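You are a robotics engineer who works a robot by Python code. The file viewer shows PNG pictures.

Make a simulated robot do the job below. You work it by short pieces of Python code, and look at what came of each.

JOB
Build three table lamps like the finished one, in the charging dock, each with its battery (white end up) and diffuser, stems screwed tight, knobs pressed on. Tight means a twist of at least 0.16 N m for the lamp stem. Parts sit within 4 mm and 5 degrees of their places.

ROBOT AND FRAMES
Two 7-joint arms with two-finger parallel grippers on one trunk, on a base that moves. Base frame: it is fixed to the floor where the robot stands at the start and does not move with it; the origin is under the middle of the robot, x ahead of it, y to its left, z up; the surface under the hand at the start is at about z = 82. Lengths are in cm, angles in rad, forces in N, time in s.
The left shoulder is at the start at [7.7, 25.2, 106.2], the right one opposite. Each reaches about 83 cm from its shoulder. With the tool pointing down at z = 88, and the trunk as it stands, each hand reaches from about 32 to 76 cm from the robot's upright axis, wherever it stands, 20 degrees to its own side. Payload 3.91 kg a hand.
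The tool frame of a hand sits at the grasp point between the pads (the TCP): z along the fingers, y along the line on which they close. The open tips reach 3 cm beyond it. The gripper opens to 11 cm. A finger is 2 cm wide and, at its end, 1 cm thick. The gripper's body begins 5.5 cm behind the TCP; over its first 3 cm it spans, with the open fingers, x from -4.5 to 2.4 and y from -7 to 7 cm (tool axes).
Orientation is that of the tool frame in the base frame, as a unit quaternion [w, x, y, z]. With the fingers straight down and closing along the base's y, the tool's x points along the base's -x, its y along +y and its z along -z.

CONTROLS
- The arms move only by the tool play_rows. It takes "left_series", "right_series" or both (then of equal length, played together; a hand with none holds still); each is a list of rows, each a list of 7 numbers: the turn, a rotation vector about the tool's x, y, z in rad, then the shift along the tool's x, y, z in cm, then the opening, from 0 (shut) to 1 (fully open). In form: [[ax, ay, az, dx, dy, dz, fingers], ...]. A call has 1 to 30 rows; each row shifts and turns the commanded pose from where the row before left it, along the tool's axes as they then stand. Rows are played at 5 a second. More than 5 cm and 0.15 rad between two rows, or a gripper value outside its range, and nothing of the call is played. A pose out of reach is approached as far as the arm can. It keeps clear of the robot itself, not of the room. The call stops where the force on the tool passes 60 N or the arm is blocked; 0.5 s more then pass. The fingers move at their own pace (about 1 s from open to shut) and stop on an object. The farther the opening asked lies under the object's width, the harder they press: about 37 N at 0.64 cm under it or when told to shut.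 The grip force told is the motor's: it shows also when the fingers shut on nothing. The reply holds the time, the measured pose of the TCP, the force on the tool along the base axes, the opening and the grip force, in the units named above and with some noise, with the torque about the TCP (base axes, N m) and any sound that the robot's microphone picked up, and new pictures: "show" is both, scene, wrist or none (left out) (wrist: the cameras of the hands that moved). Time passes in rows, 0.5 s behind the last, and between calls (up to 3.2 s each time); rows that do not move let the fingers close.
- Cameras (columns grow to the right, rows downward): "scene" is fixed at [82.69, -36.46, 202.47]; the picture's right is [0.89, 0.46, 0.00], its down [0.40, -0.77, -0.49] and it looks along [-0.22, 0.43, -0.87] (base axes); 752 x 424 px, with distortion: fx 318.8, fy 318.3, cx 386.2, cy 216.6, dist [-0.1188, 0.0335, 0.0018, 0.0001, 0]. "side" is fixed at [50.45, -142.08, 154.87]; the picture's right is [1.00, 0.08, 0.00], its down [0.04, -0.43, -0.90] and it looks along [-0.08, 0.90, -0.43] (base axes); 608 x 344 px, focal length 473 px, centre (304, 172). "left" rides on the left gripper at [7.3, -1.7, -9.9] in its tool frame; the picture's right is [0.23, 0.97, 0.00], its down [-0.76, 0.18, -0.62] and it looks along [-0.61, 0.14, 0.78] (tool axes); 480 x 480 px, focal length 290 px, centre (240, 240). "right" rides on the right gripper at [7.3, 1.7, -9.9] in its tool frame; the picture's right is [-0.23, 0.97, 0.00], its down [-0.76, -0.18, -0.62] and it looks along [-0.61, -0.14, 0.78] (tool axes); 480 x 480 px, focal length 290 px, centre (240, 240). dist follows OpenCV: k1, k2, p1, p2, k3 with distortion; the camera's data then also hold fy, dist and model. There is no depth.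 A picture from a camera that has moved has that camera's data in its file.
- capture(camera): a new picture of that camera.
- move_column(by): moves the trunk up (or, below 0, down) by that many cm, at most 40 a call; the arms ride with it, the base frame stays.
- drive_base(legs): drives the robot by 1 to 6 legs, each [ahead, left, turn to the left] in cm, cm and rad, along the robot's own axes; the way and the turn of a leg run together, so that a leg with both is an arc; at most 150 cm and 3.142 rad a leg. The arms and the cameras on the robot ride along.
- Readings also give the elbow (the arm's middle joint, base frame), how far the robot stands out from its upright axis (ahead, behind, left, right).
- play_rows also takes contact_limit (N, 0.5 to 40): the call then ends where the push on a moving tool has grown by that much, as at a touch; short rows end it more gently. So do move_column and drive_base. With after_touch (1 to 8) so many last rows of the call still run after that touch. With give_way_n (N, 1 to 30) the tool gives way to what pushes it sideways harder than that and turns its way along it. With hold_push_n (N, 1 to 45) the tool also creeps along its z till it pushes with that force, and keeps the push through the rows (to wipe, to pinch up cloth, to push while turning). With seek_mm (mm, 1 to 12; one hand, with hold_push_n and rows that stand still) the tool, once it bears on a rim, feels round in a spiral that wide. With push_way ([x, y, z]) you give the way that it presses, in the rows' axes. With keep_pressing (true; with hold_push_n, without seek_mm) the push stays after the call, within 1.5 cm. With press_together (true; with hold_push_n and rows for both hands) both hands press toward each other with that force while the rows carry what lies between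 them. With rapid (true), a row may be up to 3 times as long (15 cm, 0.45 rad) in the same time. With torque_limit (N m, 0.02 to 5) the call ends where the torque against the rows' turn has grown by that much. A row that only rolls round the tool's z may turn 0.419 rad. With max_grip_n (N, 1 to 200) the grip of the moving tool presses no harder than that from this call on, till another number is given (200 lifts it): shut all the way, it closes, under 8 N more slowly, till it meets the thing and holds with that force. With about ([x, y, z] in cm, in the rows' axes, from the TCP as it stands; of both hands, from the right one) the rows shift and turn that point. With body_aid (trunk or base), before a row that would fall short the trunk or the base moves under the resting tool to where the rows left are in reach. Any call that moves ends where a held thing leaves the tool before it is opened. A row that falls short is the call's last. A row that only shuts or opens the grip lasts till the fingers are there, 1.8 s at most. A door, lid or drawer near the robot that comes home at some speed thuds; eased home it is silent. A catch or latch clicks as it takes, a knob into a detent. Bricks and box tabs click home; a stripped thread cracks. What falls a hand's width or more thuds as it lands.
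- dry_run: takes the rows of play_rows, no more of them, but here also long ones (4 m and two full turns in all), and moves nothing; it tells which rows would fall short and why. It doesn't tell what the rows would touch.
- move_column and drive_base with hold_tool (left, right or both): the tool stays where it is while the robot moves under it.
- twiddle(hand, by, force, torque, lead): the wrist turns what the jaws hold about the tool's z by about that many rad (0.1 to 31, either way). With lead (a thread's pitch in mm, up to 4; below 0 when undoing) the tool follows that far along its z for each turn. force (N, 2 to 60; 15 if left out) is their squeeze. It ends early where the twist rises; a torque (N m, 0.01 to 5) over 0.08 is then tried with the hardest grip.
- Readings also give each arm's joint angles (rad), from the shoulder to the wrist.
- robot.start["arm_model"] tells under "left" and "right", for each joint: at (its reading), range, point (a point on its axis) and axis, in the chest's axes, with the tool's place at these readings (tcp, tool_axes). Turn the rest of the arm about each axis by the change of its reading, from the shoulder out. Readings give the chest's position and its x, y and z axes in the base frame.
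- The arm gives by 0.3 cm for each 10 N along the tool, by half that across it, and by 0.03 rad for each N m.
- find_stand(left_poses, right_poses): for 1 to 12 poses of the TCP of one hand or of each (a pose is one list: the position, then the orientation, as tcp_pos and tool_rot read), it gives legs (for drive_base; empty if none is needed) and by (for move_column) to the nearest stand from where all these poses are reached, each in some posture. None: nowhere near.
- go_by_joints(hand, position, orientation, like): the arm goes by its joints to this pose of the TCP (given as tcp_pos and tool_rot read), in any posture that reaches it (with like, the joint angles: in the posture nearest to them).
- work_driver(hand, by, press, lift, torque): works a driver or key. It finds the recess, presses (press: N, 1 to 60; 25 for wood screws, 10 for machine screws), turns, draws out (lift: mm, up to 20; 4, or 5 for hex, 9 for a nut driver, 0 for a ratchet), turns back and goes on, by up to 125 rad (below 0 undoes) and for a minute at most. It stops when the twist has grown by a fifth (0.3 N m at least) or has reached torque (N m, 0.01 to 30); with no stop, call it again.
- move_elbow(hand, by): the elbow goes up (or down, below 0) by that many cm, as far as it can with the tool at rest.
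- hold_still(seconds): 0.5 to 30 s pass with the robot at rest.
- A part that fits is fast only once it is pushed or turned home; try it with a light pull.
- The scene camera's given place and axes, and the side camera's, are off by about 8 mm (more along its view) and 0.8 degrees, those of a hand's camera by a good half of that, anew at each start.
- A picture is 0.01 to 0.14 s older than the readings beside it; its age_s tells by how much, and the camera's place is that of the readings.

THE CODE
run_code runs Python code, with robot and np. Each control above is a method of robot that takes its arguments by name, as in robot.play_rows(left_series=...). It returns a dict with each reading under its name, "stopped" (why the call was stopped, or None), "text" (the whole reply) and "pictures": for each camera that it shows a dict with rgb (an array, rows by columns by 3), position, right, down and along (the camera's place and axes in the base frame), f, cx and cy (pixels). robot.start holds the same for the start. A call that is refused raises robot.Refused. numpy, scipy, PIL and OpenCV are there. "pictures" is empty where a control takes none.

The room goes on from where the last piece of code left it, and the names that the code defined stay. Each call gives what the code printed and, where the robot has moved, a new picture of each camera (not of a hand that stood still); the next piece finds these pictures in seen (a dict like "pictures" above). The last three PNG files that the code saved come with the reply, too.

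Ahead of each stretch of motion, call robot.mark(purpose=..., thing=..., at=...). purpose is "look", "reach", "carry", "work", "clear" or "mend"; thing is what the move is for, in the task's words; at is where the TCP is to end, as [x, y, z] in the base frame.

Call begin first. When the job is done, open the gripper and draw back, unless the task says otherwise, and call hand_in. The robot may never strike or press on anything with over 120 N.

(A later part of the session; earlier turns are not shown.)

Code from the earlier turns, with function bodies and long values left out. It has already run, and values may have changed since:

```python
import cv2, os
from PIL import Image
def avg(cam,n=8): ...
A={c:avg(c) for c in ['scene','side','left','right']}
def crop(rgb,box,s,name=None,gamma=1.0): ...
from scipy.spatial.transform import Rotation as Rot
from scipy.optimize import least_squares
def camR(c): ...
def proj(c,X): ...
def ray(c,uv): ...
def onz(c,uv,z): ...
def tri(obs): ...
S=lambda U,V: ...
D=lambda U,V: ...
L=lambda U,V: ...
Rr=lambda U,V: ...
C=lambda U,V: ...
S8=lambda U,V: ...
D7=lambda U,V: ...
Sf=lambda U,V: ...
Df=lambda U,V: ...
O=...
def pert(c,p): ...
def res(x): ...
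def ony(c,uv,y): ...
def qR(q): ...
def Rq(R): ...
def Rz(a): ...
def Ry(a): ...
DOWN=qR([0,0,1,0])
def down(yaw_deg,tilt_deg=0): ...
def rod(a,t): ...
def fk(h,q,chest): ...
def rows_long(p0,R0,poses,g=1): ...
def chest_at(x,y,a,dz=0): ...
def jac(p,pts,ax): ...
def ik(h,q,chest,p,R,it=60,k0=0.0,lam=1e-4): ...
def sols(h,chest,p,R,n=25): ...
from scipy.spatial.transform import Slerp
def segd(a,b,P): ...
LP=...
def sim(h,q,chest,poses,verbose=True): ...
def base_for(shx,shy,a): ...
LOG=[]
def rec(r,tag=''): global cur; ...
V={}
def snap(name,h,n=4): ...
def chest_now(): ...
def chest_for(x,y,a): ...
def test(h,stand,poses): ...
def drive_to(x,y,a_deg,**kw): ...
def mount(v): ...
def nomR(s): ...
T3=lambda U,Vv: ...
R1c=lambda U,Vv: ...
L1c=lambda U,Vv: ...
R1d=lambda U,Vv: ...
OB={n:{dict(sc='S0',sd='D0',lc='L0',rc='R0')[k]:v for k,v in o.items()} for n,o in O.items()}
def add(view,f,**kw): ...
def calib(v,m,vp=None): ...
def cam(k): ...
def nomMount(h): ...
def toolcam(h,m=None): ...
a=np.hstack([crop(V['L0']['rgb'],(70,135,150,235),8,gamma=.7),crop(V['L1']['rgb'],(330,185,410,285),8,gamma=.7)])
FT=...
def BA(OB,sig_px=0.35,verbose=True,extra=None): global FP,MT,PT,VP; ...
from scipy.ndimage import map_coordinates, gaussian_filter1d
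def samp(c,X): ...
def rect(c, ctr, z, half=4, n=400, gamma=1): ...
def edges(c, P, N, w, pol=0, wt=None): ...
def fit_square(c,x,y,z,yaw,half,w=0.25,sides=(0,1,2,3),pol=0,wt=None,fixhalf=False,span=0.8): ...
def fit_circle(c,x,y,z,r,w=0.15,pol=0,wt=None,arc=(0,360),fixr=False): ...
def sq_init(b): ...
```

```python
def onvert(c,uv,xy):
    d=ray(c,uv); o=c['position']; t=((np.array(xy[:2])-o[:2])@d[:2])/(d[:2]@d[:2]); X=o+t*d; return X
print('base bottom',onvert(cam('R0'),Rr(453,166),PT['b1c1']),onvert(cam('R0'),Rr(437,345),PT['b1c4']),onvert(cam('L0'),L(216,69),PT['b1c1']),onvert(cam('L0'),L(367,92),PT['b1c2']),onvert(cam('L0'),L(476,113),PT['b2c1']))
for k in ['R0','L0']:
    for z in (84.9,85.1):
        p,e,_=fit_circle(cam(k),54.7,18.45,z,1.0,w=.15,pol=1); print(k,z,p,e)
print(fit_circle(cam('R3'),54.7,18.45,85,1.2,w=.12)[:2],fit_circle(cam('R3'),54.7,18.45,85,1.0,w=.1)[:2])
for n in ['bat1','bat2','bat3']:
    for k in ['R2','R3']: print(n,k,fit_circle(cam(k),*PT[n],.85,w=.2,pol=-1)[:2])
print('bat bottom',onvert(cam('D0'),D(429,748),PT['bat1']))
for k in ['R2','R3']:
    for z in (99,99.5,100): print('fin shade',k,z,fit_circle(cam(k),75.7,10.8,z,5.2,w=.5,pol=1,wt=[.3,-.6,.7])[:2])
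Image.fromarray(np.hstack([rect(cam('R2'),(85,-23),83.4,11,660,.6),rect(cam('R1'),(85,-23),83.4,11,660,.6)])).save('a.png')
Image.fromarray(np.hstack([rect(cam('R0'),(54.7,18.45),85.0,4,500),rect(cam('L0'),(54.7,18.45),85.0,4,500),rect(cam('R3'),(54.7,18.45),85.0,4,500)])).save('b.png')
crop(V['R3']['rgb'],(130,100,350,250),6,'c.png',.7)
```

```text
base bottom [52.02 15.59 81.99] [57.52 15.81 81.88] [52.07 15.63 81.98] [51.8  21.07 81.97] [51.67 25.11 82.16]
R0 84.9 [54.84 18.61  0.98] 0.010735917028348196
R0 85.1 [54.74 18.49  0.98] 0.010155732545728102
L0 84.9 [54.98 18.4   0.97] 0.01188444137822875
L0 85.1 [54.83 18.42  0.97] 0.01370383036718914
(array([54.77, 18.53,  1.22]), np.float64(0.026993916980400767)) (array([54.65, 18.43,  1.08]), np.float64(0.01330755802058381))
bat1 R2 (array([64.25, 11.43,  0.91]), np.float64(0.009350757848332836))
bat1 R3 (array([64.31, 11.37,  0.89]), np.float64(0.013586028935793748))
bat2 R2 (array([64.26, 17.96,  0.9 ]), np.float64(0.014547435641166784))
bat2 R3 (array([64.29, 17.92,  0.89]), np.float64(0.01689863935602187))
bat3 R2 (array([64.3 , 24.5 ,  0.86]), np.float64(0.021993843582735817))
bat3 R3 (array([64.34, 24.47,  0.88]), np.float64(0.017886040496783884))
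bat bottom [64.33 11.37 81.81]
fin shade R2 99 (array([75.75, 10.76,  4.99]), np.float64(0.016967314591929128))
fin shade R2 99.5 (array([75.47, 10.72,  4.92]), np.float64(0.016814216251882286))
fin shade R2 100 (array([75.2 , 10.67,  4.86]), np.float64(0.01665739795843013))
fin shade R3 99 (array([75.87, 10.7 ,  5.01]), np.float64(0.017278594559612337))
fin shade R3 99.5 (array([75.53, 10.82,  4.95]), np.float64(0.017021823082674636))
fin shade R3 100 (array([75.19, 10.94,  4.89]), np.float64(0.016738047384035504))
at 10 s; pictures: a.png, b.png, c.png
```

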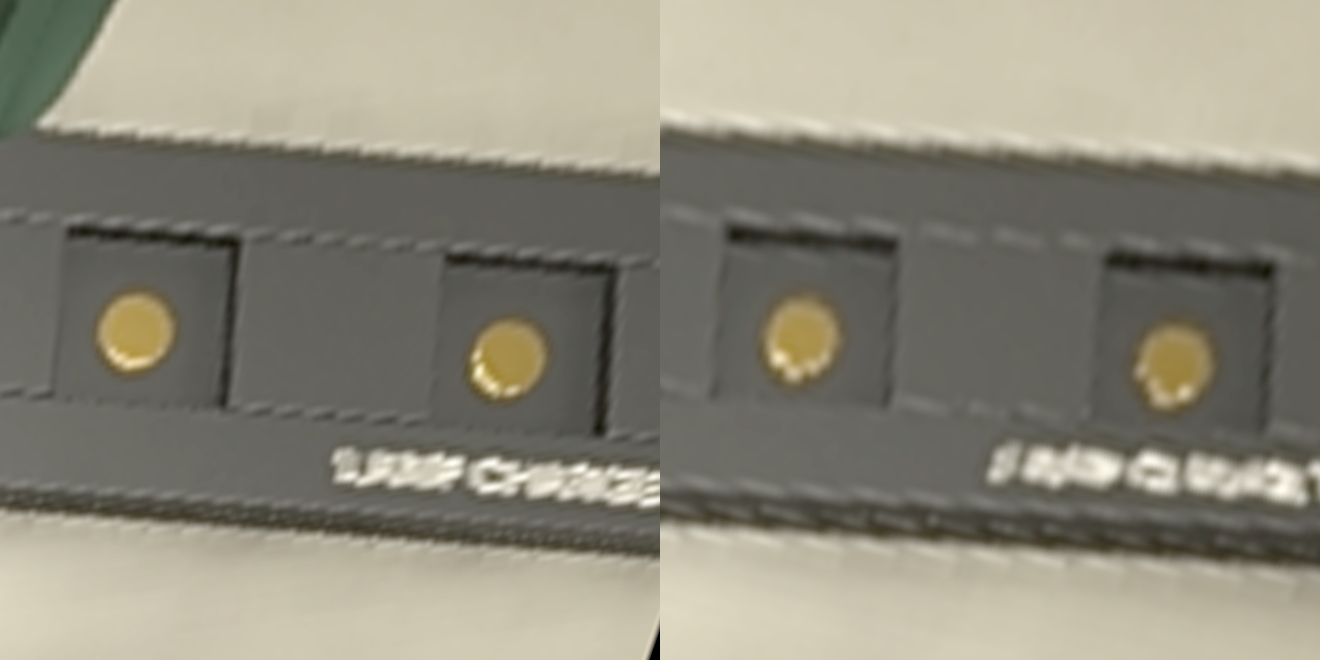

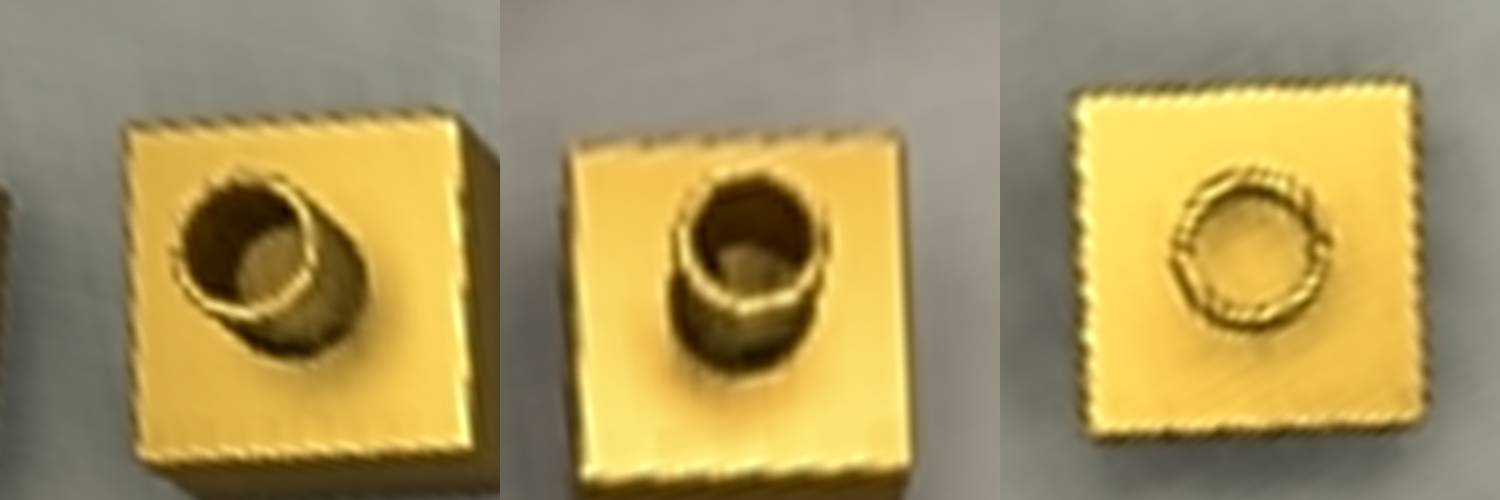

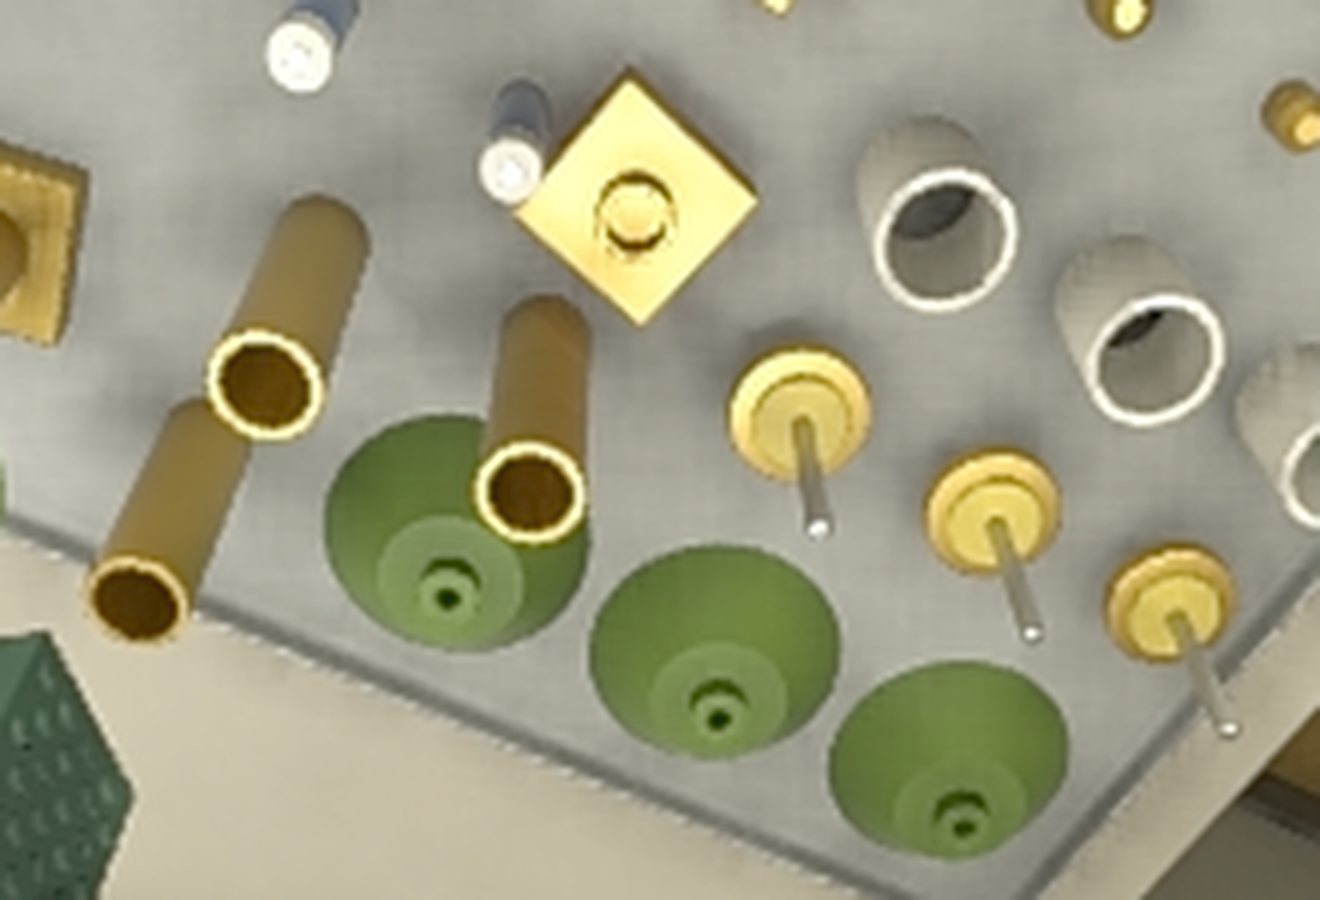

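```python
def campose_to_tool(v):
    p,Rm=nomMount(v['hand']); R=camR(v)@Rm.T; return v['position']-R@p,R
CMD={}; GR={'left':1.0,'right':1.0}
def meas(h): return np.array(cur[h+'_tcp_pos']),qR(cur[h+'_tool_rot'])
def meanR(Rs): return Rot.from_matrix(Rs).mean().as_matrix()
def ypr(R):
    E=R@DOWN.T; yaw=np.arctan2(E[1,0],E[0,0]); return np.r_[np.degrees(yaw),np.degrees(np.arcsin(R[:2,2]))]
def plan(p0,R0,g0,wps,vmax=4.6,acc=0.3,blend=6.0,wmax=0.14):
    """wps: list of (pos,R or None,grip or None). Rounded corners, smooth speed."""
    pts=[np.array(p0,float)]+[np.array(w[0],float) for w in wps]; n=len(pts)
    D=[pts[0]]; key=[0]
    for i in range(1,n):
        if i<n-1:
            a,b,c=pts[i-1],pts[i],pts[i+1]; l1=np.linalg.norm(b-a); l2=np.linalg.norm(c-b)
            bl=blend[i-1] if isinstance(blend,(list,tuple)) else blend
            r1=min(bl,l1*(0.5 if i>1 else .9)); r2=min(bl,l2*(0.5 if i<n-2 else .9))
            s0=b+(a-b)/max(l1,1e-9)*r1; s1=b+(c-b)/max(l2,1e-9)*r2
            D+=list(np.linspace(D[-1],s0,30)[1:]); t=np.linspace(0,1,31)[1:,None]
            D+=list((1-t)**2*s0+2*t*(1-t)*b+t*t*s1); key.append(len(D)-16)
        else: D+=list(np.linspace(D[-1],pts[i],40)[1:]); key.append(len(D)-1)
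    D=np.array(D); sl=np.r_[0,np.cumsum(np.linalg.norm(np.diff(D,axis=0),axis=1)+1e-6)]
    kr=[(0,R0)]+[(sl[key[i+1]],w[1]) for i,w in enumerate(wps) if len(w)>1 and w[1] is not None]
    if kr[-1][0]<sl[-1]: kr.append((sl[-1],kr[-1][1]))
    kg=[(0,g0)]+[(sl[key[i+1]],w[2]) for i,w in enumerate(wps) if len(w)>2 and w[2] is not None]
    SL=Slerp([k[0] for k in kr],Rot.from_matrix([k[1] for k in kr])); RR=SL(np.clip(sl,0,kr[-1][0]))
    dth=(RR[:-1].inv()*RR[1:]).magnitude(); ds=np.maximum(np.diff(sl)/vmax,dth/wmax); u=np.r_[0,np.cumsum(ds)]
    Ut=u[-1]; N=1
    while True:
        v=np.minimum(1,np.minimum(acc*(np.arange(N)+1),acc*0.8*(N-np.arange(N))))
        if v.sum()>=Ut: break
        N+=1
    us=np.cumsum(v)/v.sum()*Ut; ss=np.interp(us,u,sl)
    return [(np.array([np.interp(s,sl,D[:,j]) for j in range(3)]),SL(min(s,kr[-1][0])).as_matrix(),float(np.interp(s,*zip(*kg)))) for s in ss]
def torows(p0,R0,seq):
    rows=[]
    for p,R,g in seq:
        rows.append([float(x) for x in list(Rot.from_matrix(R0.T@R).as_rotvec())+list(R0.T@(p-p0))+[g]]); p0,R0=p,R
    return rows
def brief(h):
    p,R=meas(h); 
    print(f"t={cur['t']} tcp",p,'ypr',ypr(R),'F',cur[h+'_wrist_force'],'T',cur[h+'_ft_torque'],'w',cur[h+'_gripper_width'],'grip',cur[h+'_finger_force'],'elb',cur[h+'_elbow'],'q',np.array(cur[h+'_joint angles']),'chest',cur['chest position'])
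    ex=[l for l in cur['text'].split('\n') if not any(l.startswith(k) for k in ('t:','left_','right_','trunk travel','robot x','stands out','chest','stops so far'))]
    if ex: print('  >>',' | '.join(ex))
def play(h,seq,quiet=False,**kw):
    p0,R0=CMD[h]; rows=torows(p0,R0,seq); assert len(rows)<=30,len(rows)
    r=rec(robot.play_rows(**{h+'_series':rows},**kw),'rows'); GR[h]=seq[-1][2]
    p,R=meas(h)
    if r['stopped'] or any(k in kw for k in('hold_push_n','give_way_n')): CMD[h]=(p,R)
    else: CMD[h]=(seq[-1][0],seq[-1][1])
    LOG[-1][1]['goal']=seq[-1]; LOG[-1][1]['hand']=h
    if not quiet: brief(h); print('  rows',len(rows),'err',p-seq[-1][0],np.degrees(Rot.from_matrix(R@seq[-1][1].T).as_rotvec()))
    return r
def mk(h,wps,**kw): return plan(*CMD[h],GR[h],wps,**kw)
def simseq(h,seq):
    q=np.array(cur[h+'_joint angles']); ch=chest_now(); cl=99; em=0
    for p,R,g in seq:
        q,e=ik(h,q,ch,p,R,it=20); em=max(em,e); pts=fk(h,q,ch)[2]; cl=min(cl,segd(pts[1],pts[3],LP),segd(pts[3],pts[5],LP))
    print('  sim: rows',len(seq),'q',q,'elb',pts[3].round(1),'clr %.1f'%cl,'err %.3f'%em,'|',robot.dry_run(**{h+'_series':torows(*CMD[h],seq)})['text'])
    return cl
def op(w): return float(np.clip(w/11.0,0,1))
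pc,Rc=campose_to_tool(V['R3']); pm,Rm=meas('right'); print(pc,pm,ypr(Rc),ypr(Rm))
CMD['right']=((pc*2+pm)/3,meanR([Rc,Rc,Rm]))
B1=np.array([54.70,18.44]); 
seq=mk('right',[([*B1,104],None,None),([*B1,95],down(2.3),op(7.6))])
if simseq('right',seq)>11:
    robot.mark(purpose='reach',thing='lamp base',at=[*map(float,B1),85.9])
    play('right',seq); v=snap('R4','right'); print(campose_to_tool(v)[0],ypr(campose_to_tool(v)[1]))
    p,e,Q=fit_square(cam('R4'),*B1,83.67,np.radians(2.3),2.76,pol=-1,wt=[.7,.3,-.7]); print(p*[1,1,57.3,1],e)
```

```text
[ 54.93  24.18 129.58] [ 54.91  24.19 129.64] [41.8  -0.16  0.16] [41.84 -0.08  0.21]
  sim: rows 11 q [ 1.78  0.6  -1.66  2.07 -1.73  1.49 -0.97] elb [ 70.7  -7.8 117.1] clr 16.3 err 0.001 | every row is in reach
t=12.7 tcp [54.57 18.43 94.96] ypr [ 2.29 -0.22 -0.23] F [-0.8, 0.2, -0.5] T [-0.02, -0.02, 0.02] w 7.65 grip 0.1 elb [70.46, -6.81, 123.3] q [ 2.01  0.56 -1.91  2.08 -1.62  1.28 -0.95] chest [19.97, 2.61, 121.34]
  >> right joints allow a turn about the tool's z of: [3.84, -1.92]
  rows 11 err [-0.13 -0.01 -0.04] [-0.23  0.22 -0.01]
[54.77 18.5  95.08] [ 2.18 -0.04 -0.18]
[54.91 18.52  2.32  2.77] 0.015094963669461503
at 13 s; pictures: scene, right, side
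```

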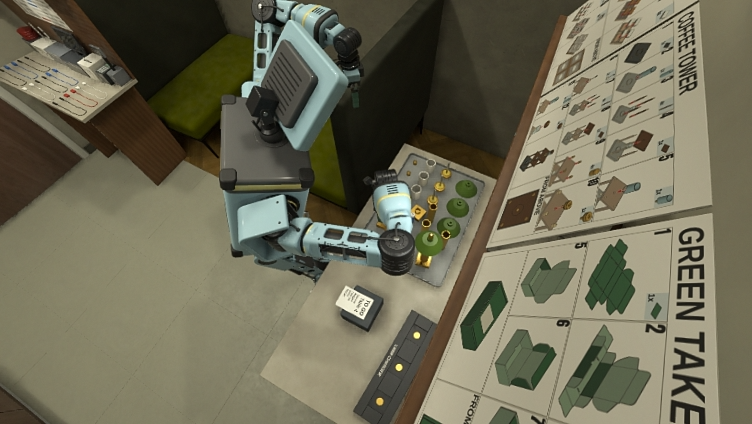

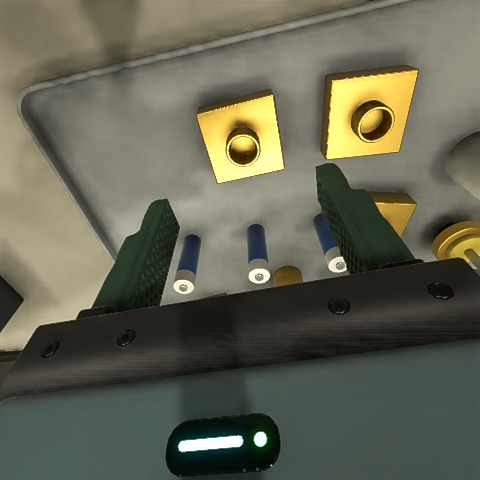

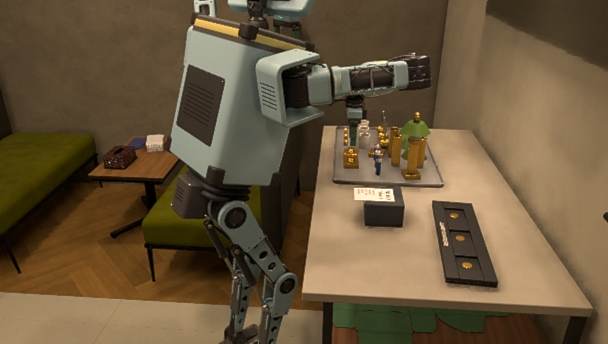

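```python
YEL=dict(pol=-1,wt=[.7,.3,-.7])
def corners(p,z):
    x,y,a,h=p; R=Rz(a); return [np.array([x,y,z])+R@np.array([sx*h,sy*h,0]) for sx,sy in((-1,-1),(-1,1),(1,1),(1,-1))]
def obs_sq(k,b,init=None,**kw):
    m,yw=sq_init(b); c=cam(k); p,e,Q=fit_square(c,*m,yw,2.76,**{**YEL,**kw})
    for i,X in enumerate(corners(p,m[2])): OB[b+'c%d'%(i+1)][k]=proj(c,X)[0]
    return p*[1,1,57.3,1],round(e,3)
def obs_c(k,n,r,**kw):
    c=cam(k); p,e,Q=fit_circle(c,*PT[n],r,**kw); OB[n][k]=proj(c,[p[0],p[1],PT[n][2]])[0]; return p,round(e,3)
def overlay(k,curves,box,s,name=None,gamma=.8,c=None):
    c=c or cam(k); im=crop(c['rgb'],box,s,gamma=gamma).copy()
    for X in curves:
        uv=(proj(c,X)-box[:2])*s-.5
        for u in uv: cv2.circle(im,(int(round(u[0])),int(round(u[1]))),1,(255,0,255),-1)
    if name: Image.fromarray(im).save(name)
    return im
def circ(x,y,z,r,n=36): a=np.linspace(0,2*np.pi,n,endpoint=False); return np.c_[x+r*np.cos(a),y+r*np.sin(a),np.full(n,z)]
def sqr(p,z):
    c=corners(p,z); return np.vstack([np.linspace(c[i],c[(i+1)%4],12) for i in range(4)])
for k,bs in dict(R0=['b1'],R1=['b1','b2'],R2=['b1','b2','b3'],R3=['b1','b2','b3'],R4=['b1','b2'],L0=['b1','b2'],L1=['b1','b2','b3'],L2=['b1','b2']).items():
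    for b in bs: print(k,b,*obs_sq(k,b,w=.3))
for k in ['R2','R3']:
    for n in ['stemA','stemC']+(['stemB'] if k=='R3' else []): obs_c(k,n,1.28,w=.2,pol=1)
    for n in ['bat1','bat2','bat3']: obs_c(k,n,.88,w=.2,pol=-1)
for k in ['R4']:
    for n in ['bat1','bat2']: print(n,obs_c(k,n,.88,w=.3,pol=-1))
for k,ns in dict(R2=['dif1','dif2'],R3=['dif1','dif2'],L0=['dif1','dif2'],L1=['dif1','dif2'],L2=['dif1','dif2','dif3'],L3=['dif3']).items():
    for n in ns: print(k,n,*obs_c(k,n,1.8,w=.25,pol=1))
for k,ns in dict(R1=['p1','p2','p3'],R2=['p1','p2']).items():
    for n in ns: print(k,n,*obs_c(k,n,1.3,w=.3,**YEL))
BA(OB,verbose=False)
for b in ['b1','b2','b3']: m,yw=sq_init(b); print(b,m,np.degrees(yw))
for n in ['bat1','bat2','bat3','p1','p2','p3','stemA','stemB','stemC','dif1','dif2','dif3']: print(n,PT[n],{k:round(float(np.linalg.norm(proj(cam(k),PT[n])[0]-uv)),1) for k,uv in OB[n].items()})
m,yw=sq_init('b1')
overlay('R4',[sqr([m[0],m[1],yw,2.76],m[2]),circ(m[0],m[1],85.2,1.2)]+[circ(*PT[n],.88,16) for n in ['bat1','bat2','bat3']],(150,60,430,310),4,'a.png')
```

```text
R0 b1 [54.69 18.43  2.32  2.74] 0.019
R1 b1 [54.69 18.41  2.28  2.75] 0.016
R1 b2 [54.69 27.42 -4.65  2.73] 0.018
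R2 b1 [54.71 18.47  2.16  2.76] 0.017
R2 b2 [54.72 27.49 -4.73  2.75] 0.018
R2 b3 [ 64.82  28.82 -14.04   2.74] 0.015
R3 b1 [54.71 18.41  2.33  2.76] 0.016
R3 b2 [54.71 27.48 -4.73  2.77] 0.01
R3 b3 [ 64.83  28.82 -13.9    2.79] 0.016
R4 b1 [54.91 18.52  2.32  2.77] 0.015
R4 b2 [54.91 27.68 -4.73  2.76] 0.014
L0 b1 [54.76 18.44  2.29  2.74] 0.013
L0 b2 [54.72 27.46 -4.75  2.75] 0.019
L1 b1 [54.7  18.38  2.42  2.78] 0.024
L1 b2 [54.68 27.45 -4.6   2.78] 0.019
L1 b3 [ 64.78  28.79 -13.92   2.78] 0.015
L2 b1 [54.66 18.48  2.49  2.77] 0.017
L2 b2 [54.65 27.53 -4.75  2.77] 0.017
bat1 (array([64.67, 11.39,  0.89]), np.float64(0.012))
bat2 (array([64.62, 18.05,  0.9 ]), np.float64(0.011))
R2 dif1 [60.26 37.01  1.81] 0.02
R2 dif2 [60.27 45.03  1.8 ] 0.017
R3 dif1 [60.24 37.04  1.8 ] 0.02
R3 dif2 [60.23 45.08  1.79] 0.017
L0 dif1 [60.18 36.99  1.78] 0.022
L0 dif2 [60.19 45.05  1.77] 0.018
L1 dif1 [60.2  37.04  1.78] 0.023
L1 dif2 [60.17 45.11  1.78] 0.022
L2 dif1 [60.15 37.1   1.8 ] 0.014
L2 dif2 [60.14 45.16  1.79] 0.015
L2 dif3 [60.12 53.22  1.78] 0.014
L3 dif3 [60.18 53.27  1.79] 0.02
R1 p1 [ 85.35 -16.86   1.2 ] 0.017
R1 p2 [ 84.41 -29.41   1.22] 0.017
R1 p3 [ 83.51 -41.96   1.22] 0.027
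R2 p1 [ 85.35 -16.83   1.21] 0.018
R2 p2 [ 84.4  -29.37   1.22] 0.031
right [-0.19 -0.01 -0.42 -0.04  0.13  0.38] +- [0.03 0.05 0.06 0.12 0.11 0.08]
left [-0.3   0.14  0.57 -0.1  -0.   -0.06] +- [0.04 0.05 0.06 0.12 0.11 0.08]
scene [ 0.04  0.25  0.97 -0.64  0.44  0.36] +- [0.46 0.4  0.28 0.17 0.21 0.15]
side [ 0.33  0.4  -0.04  0.07  0.08 -0.15] +- [0.48 0.45 0.47 0.14 0.16 0.23]
finger [0.94 2.97] [array([ 0.1, -0.2,  0.2,  0.2, -0. , -0.3, -0.1,  0.4]), array([-0.1,  0.1, -0. , -0.3, -0.3,  0.1,  0.4, -0.1])]
L0 [-0.02  0.05  0.04  0.08 -0.01  0.04]
L1 [ 0.04  0.02 -0.06  0.    0.    0.02]
L2 [ 0.02 -0.02  0.01 -0.02 -0.03 -0.02]
L3 [ 0.   -0.02 -0.   -0.03  0.   -0.02]
R0 [ 0.02 -0.04  0.   -0.04 -0.03 -0.08]
R1 [0.   0.01 0.   0.05 0.   0.04]
R2 [-0.02  0.04  0.03  0.03 -0.    0.01]
R3 [ 0.01 -0.02  0.02 -0.01 -0.01 -0.01]
R4 [-0.08 -0.02 -0.08 -0.01  0.05  0.  ]
b1 [54.75 18.55 83.82] 2.47365633957261
b2 [54.75 27.6  83.79] -4.627844226196991
b3 [64.85 28.94 83.78] -13.74764334717743
bat1 [64.29 11.52 88.36] {'S0': 0.1, 'D0': 0.3, 'L1': 0.3, 'R2': 0.2, 'R3': 0.1, 'R4': 0.2}
bat2 [64.26 18.07 88.37] {'S0': 0.2, 'D0': 0.3, 'R0': 0.7, 'R1': 0.1, 'L1': 0.3, 'R2': 0.1, 'R3': 0.2, 'R4': 0.1}
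bat3 [64.33 24.58 88.2 ] {'S0': 0.3, 'D0': 0.3, 'R1': 0.2, 'L1': 0.3, 'R2': 0.1, 'R3': 0.1}
p1 [ 85.39 -16.64  82.77] {'S0': 0.1, 'D0': 0.1, 'R1': 0.2, 'R2': 0.1}
p2 [ 84.46 -29.15  82.85] {'S0': 0.3, 'D0': 0.2, 'R1': 0.2, 'R2': 0.3}
p3 [ 83.55 -41.73  82.96] {'S0': 0.2, 'D0': 0.1, 'R1': 0.1}
stemA [71.29 20.59 93.5 ] {'S0': 0.2, 'D0': 0.3, 'R2': 0.1, 'R3': 0.2}
stemB [70.8  28.62 93.48] {'S0': 0.1, 'D0': 0.2, 'R1': 0.2, 'R3': 0.1}
stemC [79.9  19.59 93.48] {'S0': 0.2, 'D0': 0.2, 'R2': 0.2, 'R3': 0.1}
dif1 [60.27 37.16 87.37] {'S0': 0.3, 'D0': 0.2, 'L0': 0.1, 'L1': 0.1, 'R2': 0.0, 'R3': 0.0, 'L2': 0.0}
dif2 [60.26 45.23 87.32] {'S0': 0.1, 'D0': 0.1, 'L0': 0.1, 'L1': 0.3, 'R2': 0.2, 'R3': 0.0, 'L2': 0.1}
dif3 [60.27 53.35 87.22] {'S0': 0.2, 'D0': 0.1, 'L2': 0.1, 'L3': 0.1}
at 13 s; pictures: a.png
```

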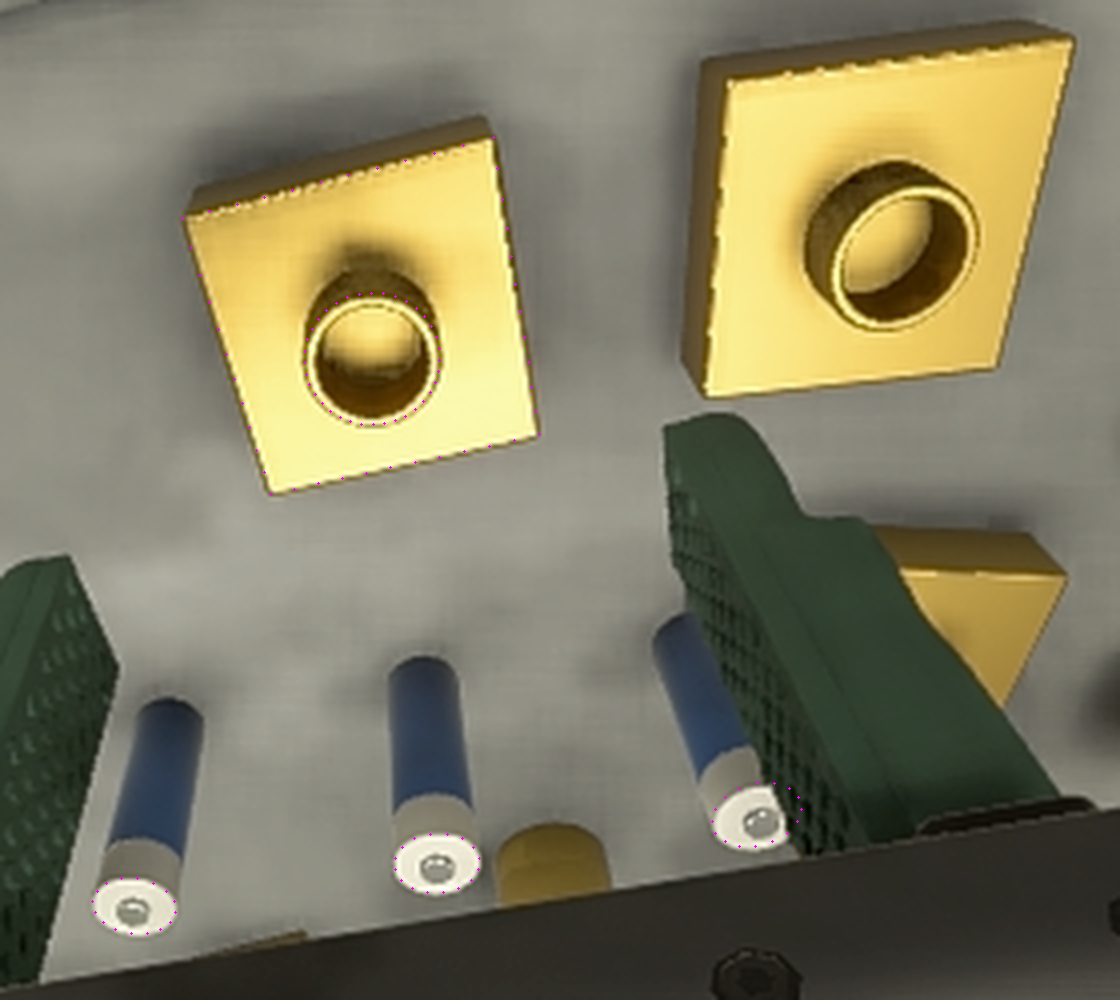

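```python
def grip_row(h,g,n=1):
    p,R=CMD[h]; return [(p,R,g)]*n
B1=np.array([54.75,18.54])
seq=mk('right',[([*B1,86.0],down(2.35),op(7.0))],vmax=3)
seq+=[(seq[-1][0],seq[-1][1],0.0)]
play('right',seq); v=snap('R5','right'); print(campose_to_tool(v)[0],ypr(campose_to_tool(v)[1]))
p,e,Q=fit_square(cam('R5'),*B1,83.8,np.radians(2.3),2.76,sides=(0,1,2,3),**YEL); print(p*[1,1,57.3,1],e)
overlay('R5',[sqr(p,83.8),circ(p[0],p[1],85.3,1.2)],(120,60,400,310),4,'a.png')
```

```text
t=14.6 tcp [54.77 18.65 88.3 ] ypr [ 2.56  1.23 -3.87] F [-0.1, 0.6, 0.7] T [0.02, 0.0, -0.01] w 7.14 grip 0.1 elb [69.83, -3.86, 119.43] q [ 1.9   0.48 -2.    1.97 -1.72  1.25 -0.94] chest [19.94, 2.94, 121.31]
  >> right joints allow a turn about the tool's z of: [4.014, -2.094] | stopped in row 7 (right hand): the force on the tool passed its limit at 67 N (the readings are from after the stop); the commanded pose is now the measured one
  rows 7 err [0.02 0.11 2.3 ] [-3.87 -1.23  0.17]
[54.77 18.71 88.35] [ 2.4   1.25 -3.95]
[54.75 18.54  2.3   2.76] 0.0
at 15 s; hardest force stop 67 N; pictures: scene, right, side, a.png
```

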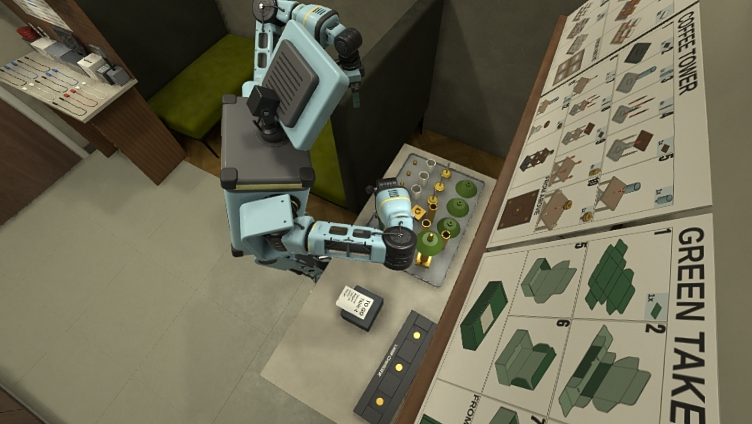

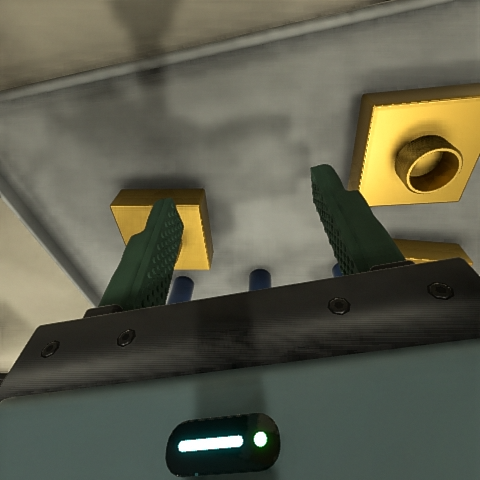

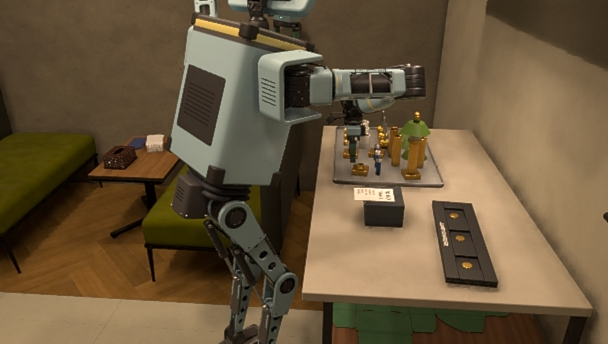

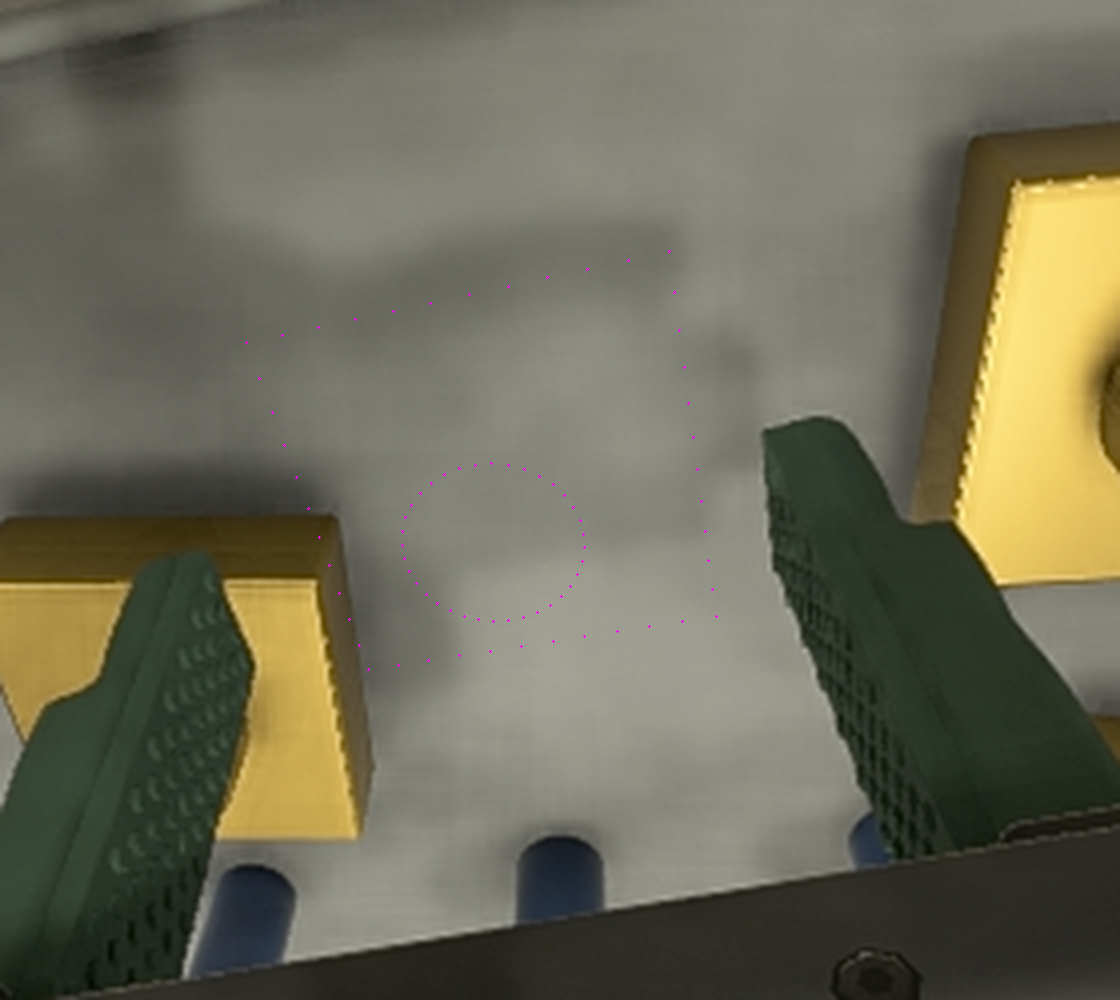

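```python
print(cur['text'])
print(np.array(torows(np.array([54.7,18.44,95]),down(2.3),seq)).round(3))
snap('D5','side');snap('S5','scene')
c=cam('R5')
for uv in [(111,205),(199.5,205),(210,270),(121,189.5),(204,188.5)]: print(uv,onz(c,uv,83.8),onz(c,uv,82.1))
print(fit_square(c,54.75,27.6,83.8,np.radians(-4.7),2.76,sides=(0,2,3),**YEL)[0])
Image.fromarray(np.hstack([crop(V['D1']['rgb'],(335,95,445,190),7),crop(V['D5']['rgb'],(335,95,445,190),7)])).save('a.png')
Image.fromarray(np.hstack([crop(V['S1']['rgb'],(350,160,490,290),5),crop(V['S5']['rgb'],(350,160,490,290),5)])).save('b.png')
crop(V['R5']['rgb'],(80,160,280,320),6,'c.png',.7)
```

```text
t: 14.6
left_tcp_pos: [27.84, 43.37, 123.18]
left_tool_rot: [0.0, -0.358, 0.934, -0.001]
left_wrist_force: [-0.5, 0.9, 0.8]
left_ft_torque: [0.0, -0.03, -0.01]
left_gripper_width: 11.01
left_finger_force: 0.1
left_joint angles: [0.08, 2.424, 0.646, 2.07, 2.412, -1.386, 0.812]
left_elbow: [-2.92, 43.82, 145.39]
right_tcp_pos: [54.77, 18.65, 88.3]
right_tool_rot: [0.01, -0.022, 0.999, -0.034]
right_wrist_force: [-0.1, 0.6, 0.7]
right_ft_torque: [0.02, 0.0, -0.01]
right_gripper_width: 7.14
right_finger_force: 0.1
right_joint angles: [1.897, 0.483, -1.995, 1.969, -1.716, 1.25, -0.942]
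right_elbow: [69.83, -3.86, 119.43]
right joints allow a turn about the tool's z of: [4.014, -2.094]
trunk travel left (down, up): [-46.4, 5.1]
robot x, y, heading: [18.38, 1.03, 0.738]
stands out: [44.7, 28.0, 53.7, 45.3]
chest position: [19.94, 2.94, 121.31]
chest axes: [[0.7046, 0.6333, -0.3202], [-0.6687, 0.7435, -0.0007], [0.2376, 0.2146, 0.9474]]
stops so far: 2, the hardest at 67 N
stopped in row 7 (right hand): the force on the tool passed its limit at 67 N (the readings are from after the stop); the commanded pose is now the measured one
[[ 0.   -0.   -0.   -0.01  0.01  0.83  0.69]
 [-0.    0.   -0.   -0.01  0.02  1.67  0.68]
 [-0.    0.   -0.   -0.01  0.03  2.5   0.66]
 [-0.    0.   -0.   -0.01  0.02  2.    0.65]
 [-0.    0.   -0.   -0.01  0.01  1.33  0.64]
 [-0.    0.   -0.   -0.    0.01  0.67  0.64]
 [ 0.    0.    0.    0.    0.    0.    0.  ]]
(111, 205) [54.98 10.09 83.8 ] [55.93  8.86 82.1 ]
(199.5, 205) [55.83 15.57 83.8 ] [56.88 14.97 82.1 ]
(210, 270) [61.44 14.73 83.8 ] [63.15 14.04 82.1 ]
(121, 189.5) [54.05 11.23 83.8 ] [54.89 10.13 82.1 ]
(204, 188.5) [54.77 16.15 83.8 ] [55.69 15.62 82.1 ]
[54.84 27.67 -0.09  2.77]
at 15 s; pictures: a.png, b.png, c.png
```

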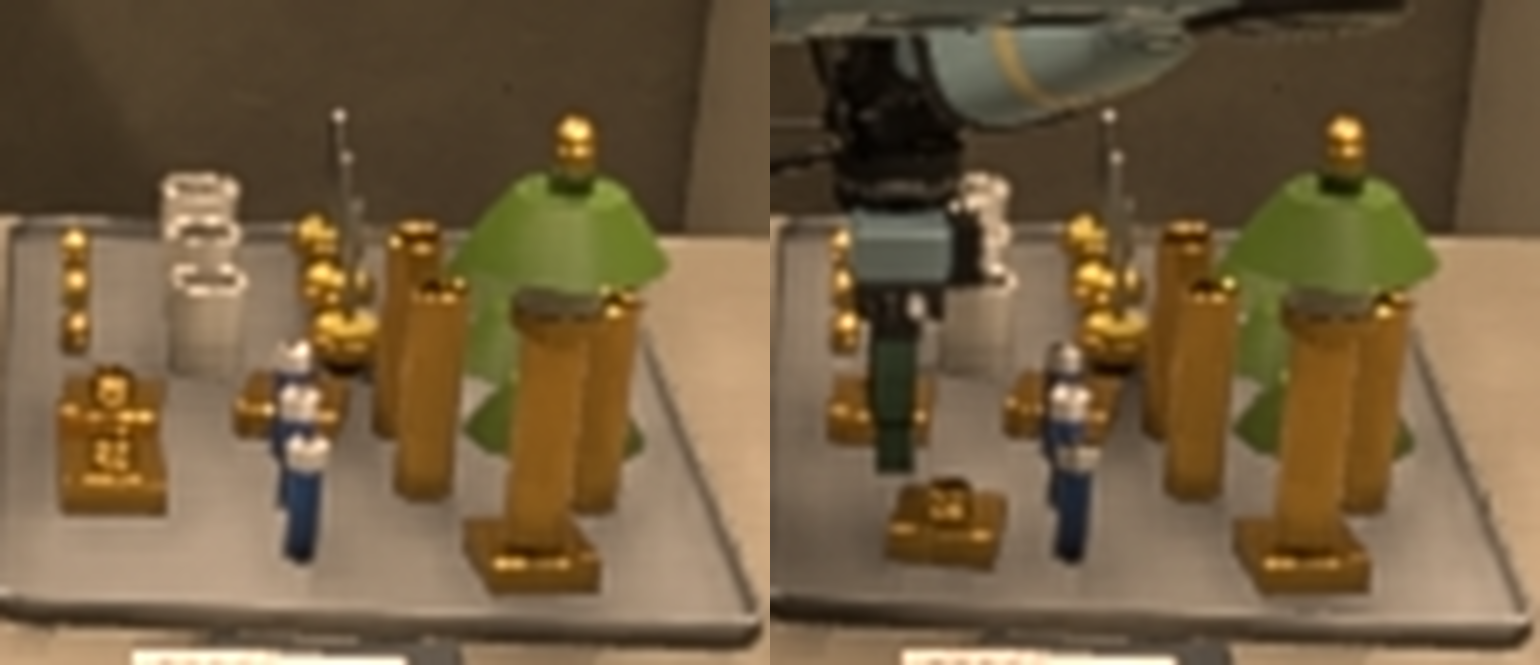

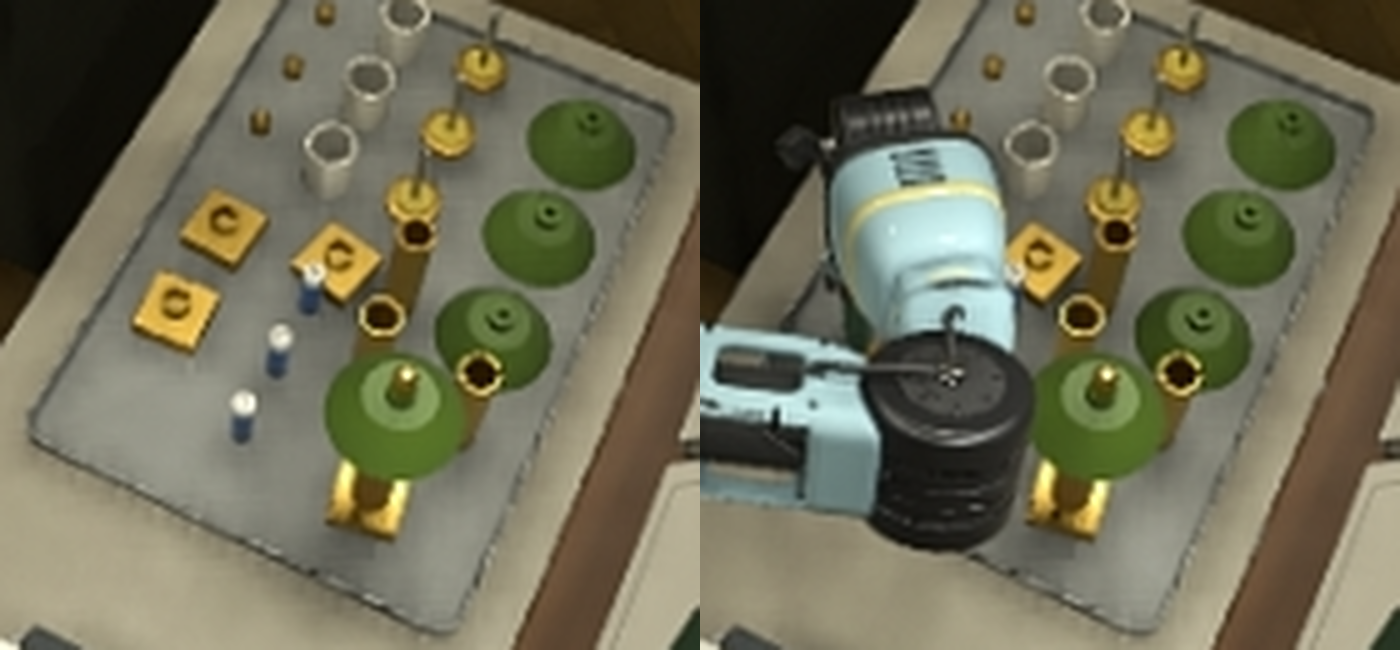

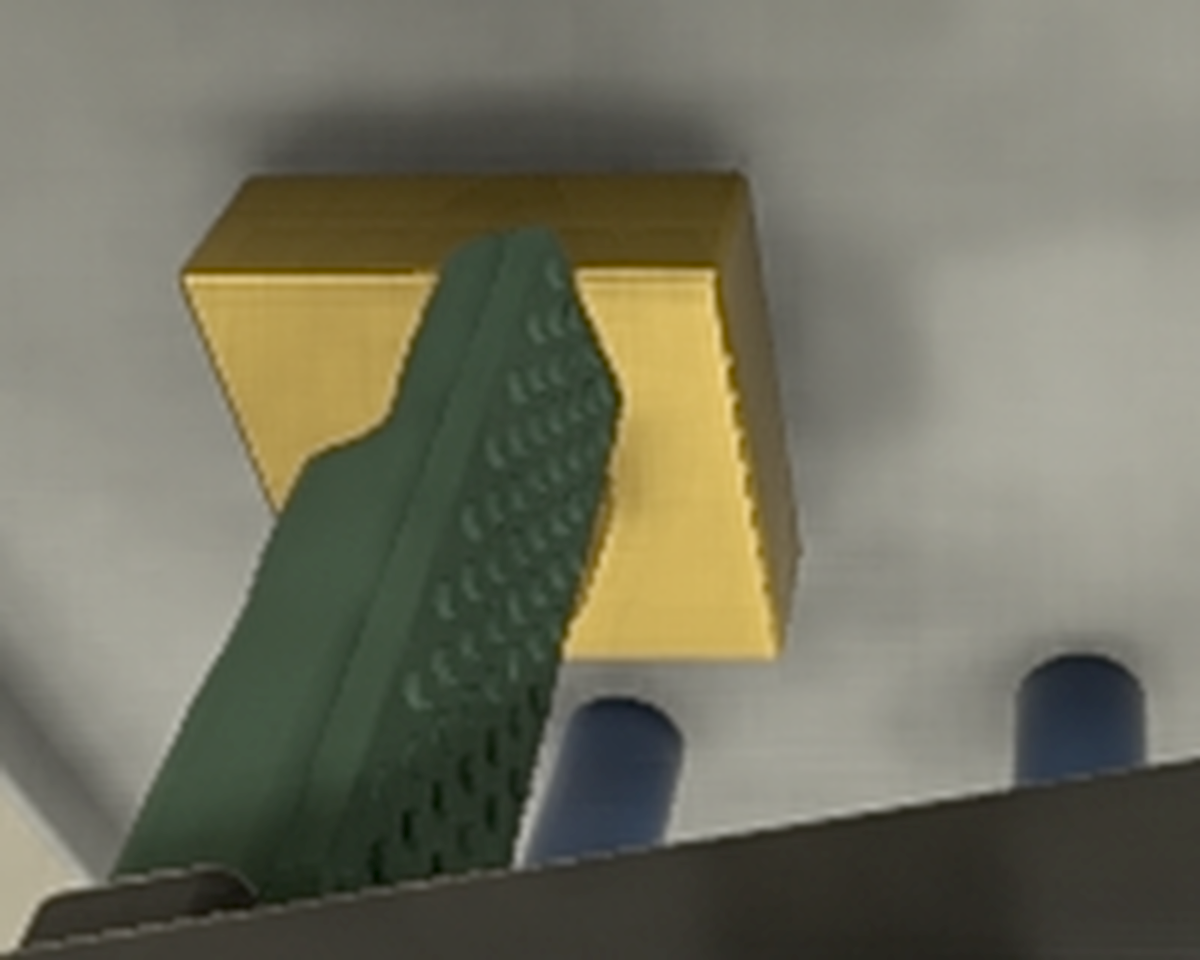

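```python
pc,Rc=campose_to_tool(V['R5']); pm,Rm=meas('right'); CMD['right']=((pc+pm)/2,meanR([Rc,Rm])); GR['right']=op(7.1)
B1=np.array([58.2,12.4])
robot.mark(purpose='mend',thing='lamp base',at=[58.2,12.4,86.0])
seq=mk('right',[([55.2,18,91.5],None,None),([*B1,92],down(-8.7),op(8.0))],vmax=2.5,blend=2.5)
if simseq('right',seq)>11:
    play('right',seq); v=snap('R6','right'); print(campose_to_tool(v)[0],ypr(campose_to_tool(v)[1]))
    p,e,Q=fit_square(cam('R6'),*B1,83.8,np.radians(-8.7),2.76,w=.4,**YEL); print(p*[1,1,57.3,1],e)
    for n in ['bat1','bat2']: print(n,PT[n],fit_circle(cam('R6'),*PT[n],.88,w=.3,pol=-1)[:2])
    overlay('R6',[sqr(p,83.8),circ(p[0],p[1],85.3,1.2)],(120,60,400,310),4,'a.png')
```

```text
sim: rows 7 q [ 1.98  0.78 -2.    2.18 -1.74  1.24 -0.84] elb [ 71.6 -13.3 121.6] clr 15.1 err 0.001 | every row is in reach
t=16.6 tcp [58.16 12.07 92.1 ] ypr [-8.72 -0.06  0.69] F [-0.1, 0.5, 0.0] T [0.0, 0.02, -0.01] w 7.94 grip 0.0 elb [71.36, -13.7, 121.51] q [ 1.96  0.79 -1.99  2.18 -1.75  1.23 -0.84] chest [19.74, 2.49, 121.52]
  >> right joints allow a turn about the tool's z of: [3.84, -2.094]
  rows 7 err [-0.04 -0.33  0.1 ] [ 0.69  0.06 -0.02]
[58.14 12.03 92.09] [-8.73 -0.07  0.67]
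[58.02 12.45 -7.89  2.76] 0.017221167113130154
bat1 [64.29 11.52 88.36] (array([64.32, 11.41,  0.89]), np.float64(0.00805254479868256))
bat2 [64.26 18.07 88.37] (array([64.52, 17.88,  0.81]), np.float64(0.03664631681632491))
at 17 s; pictures: scene, right, side, a.png
```

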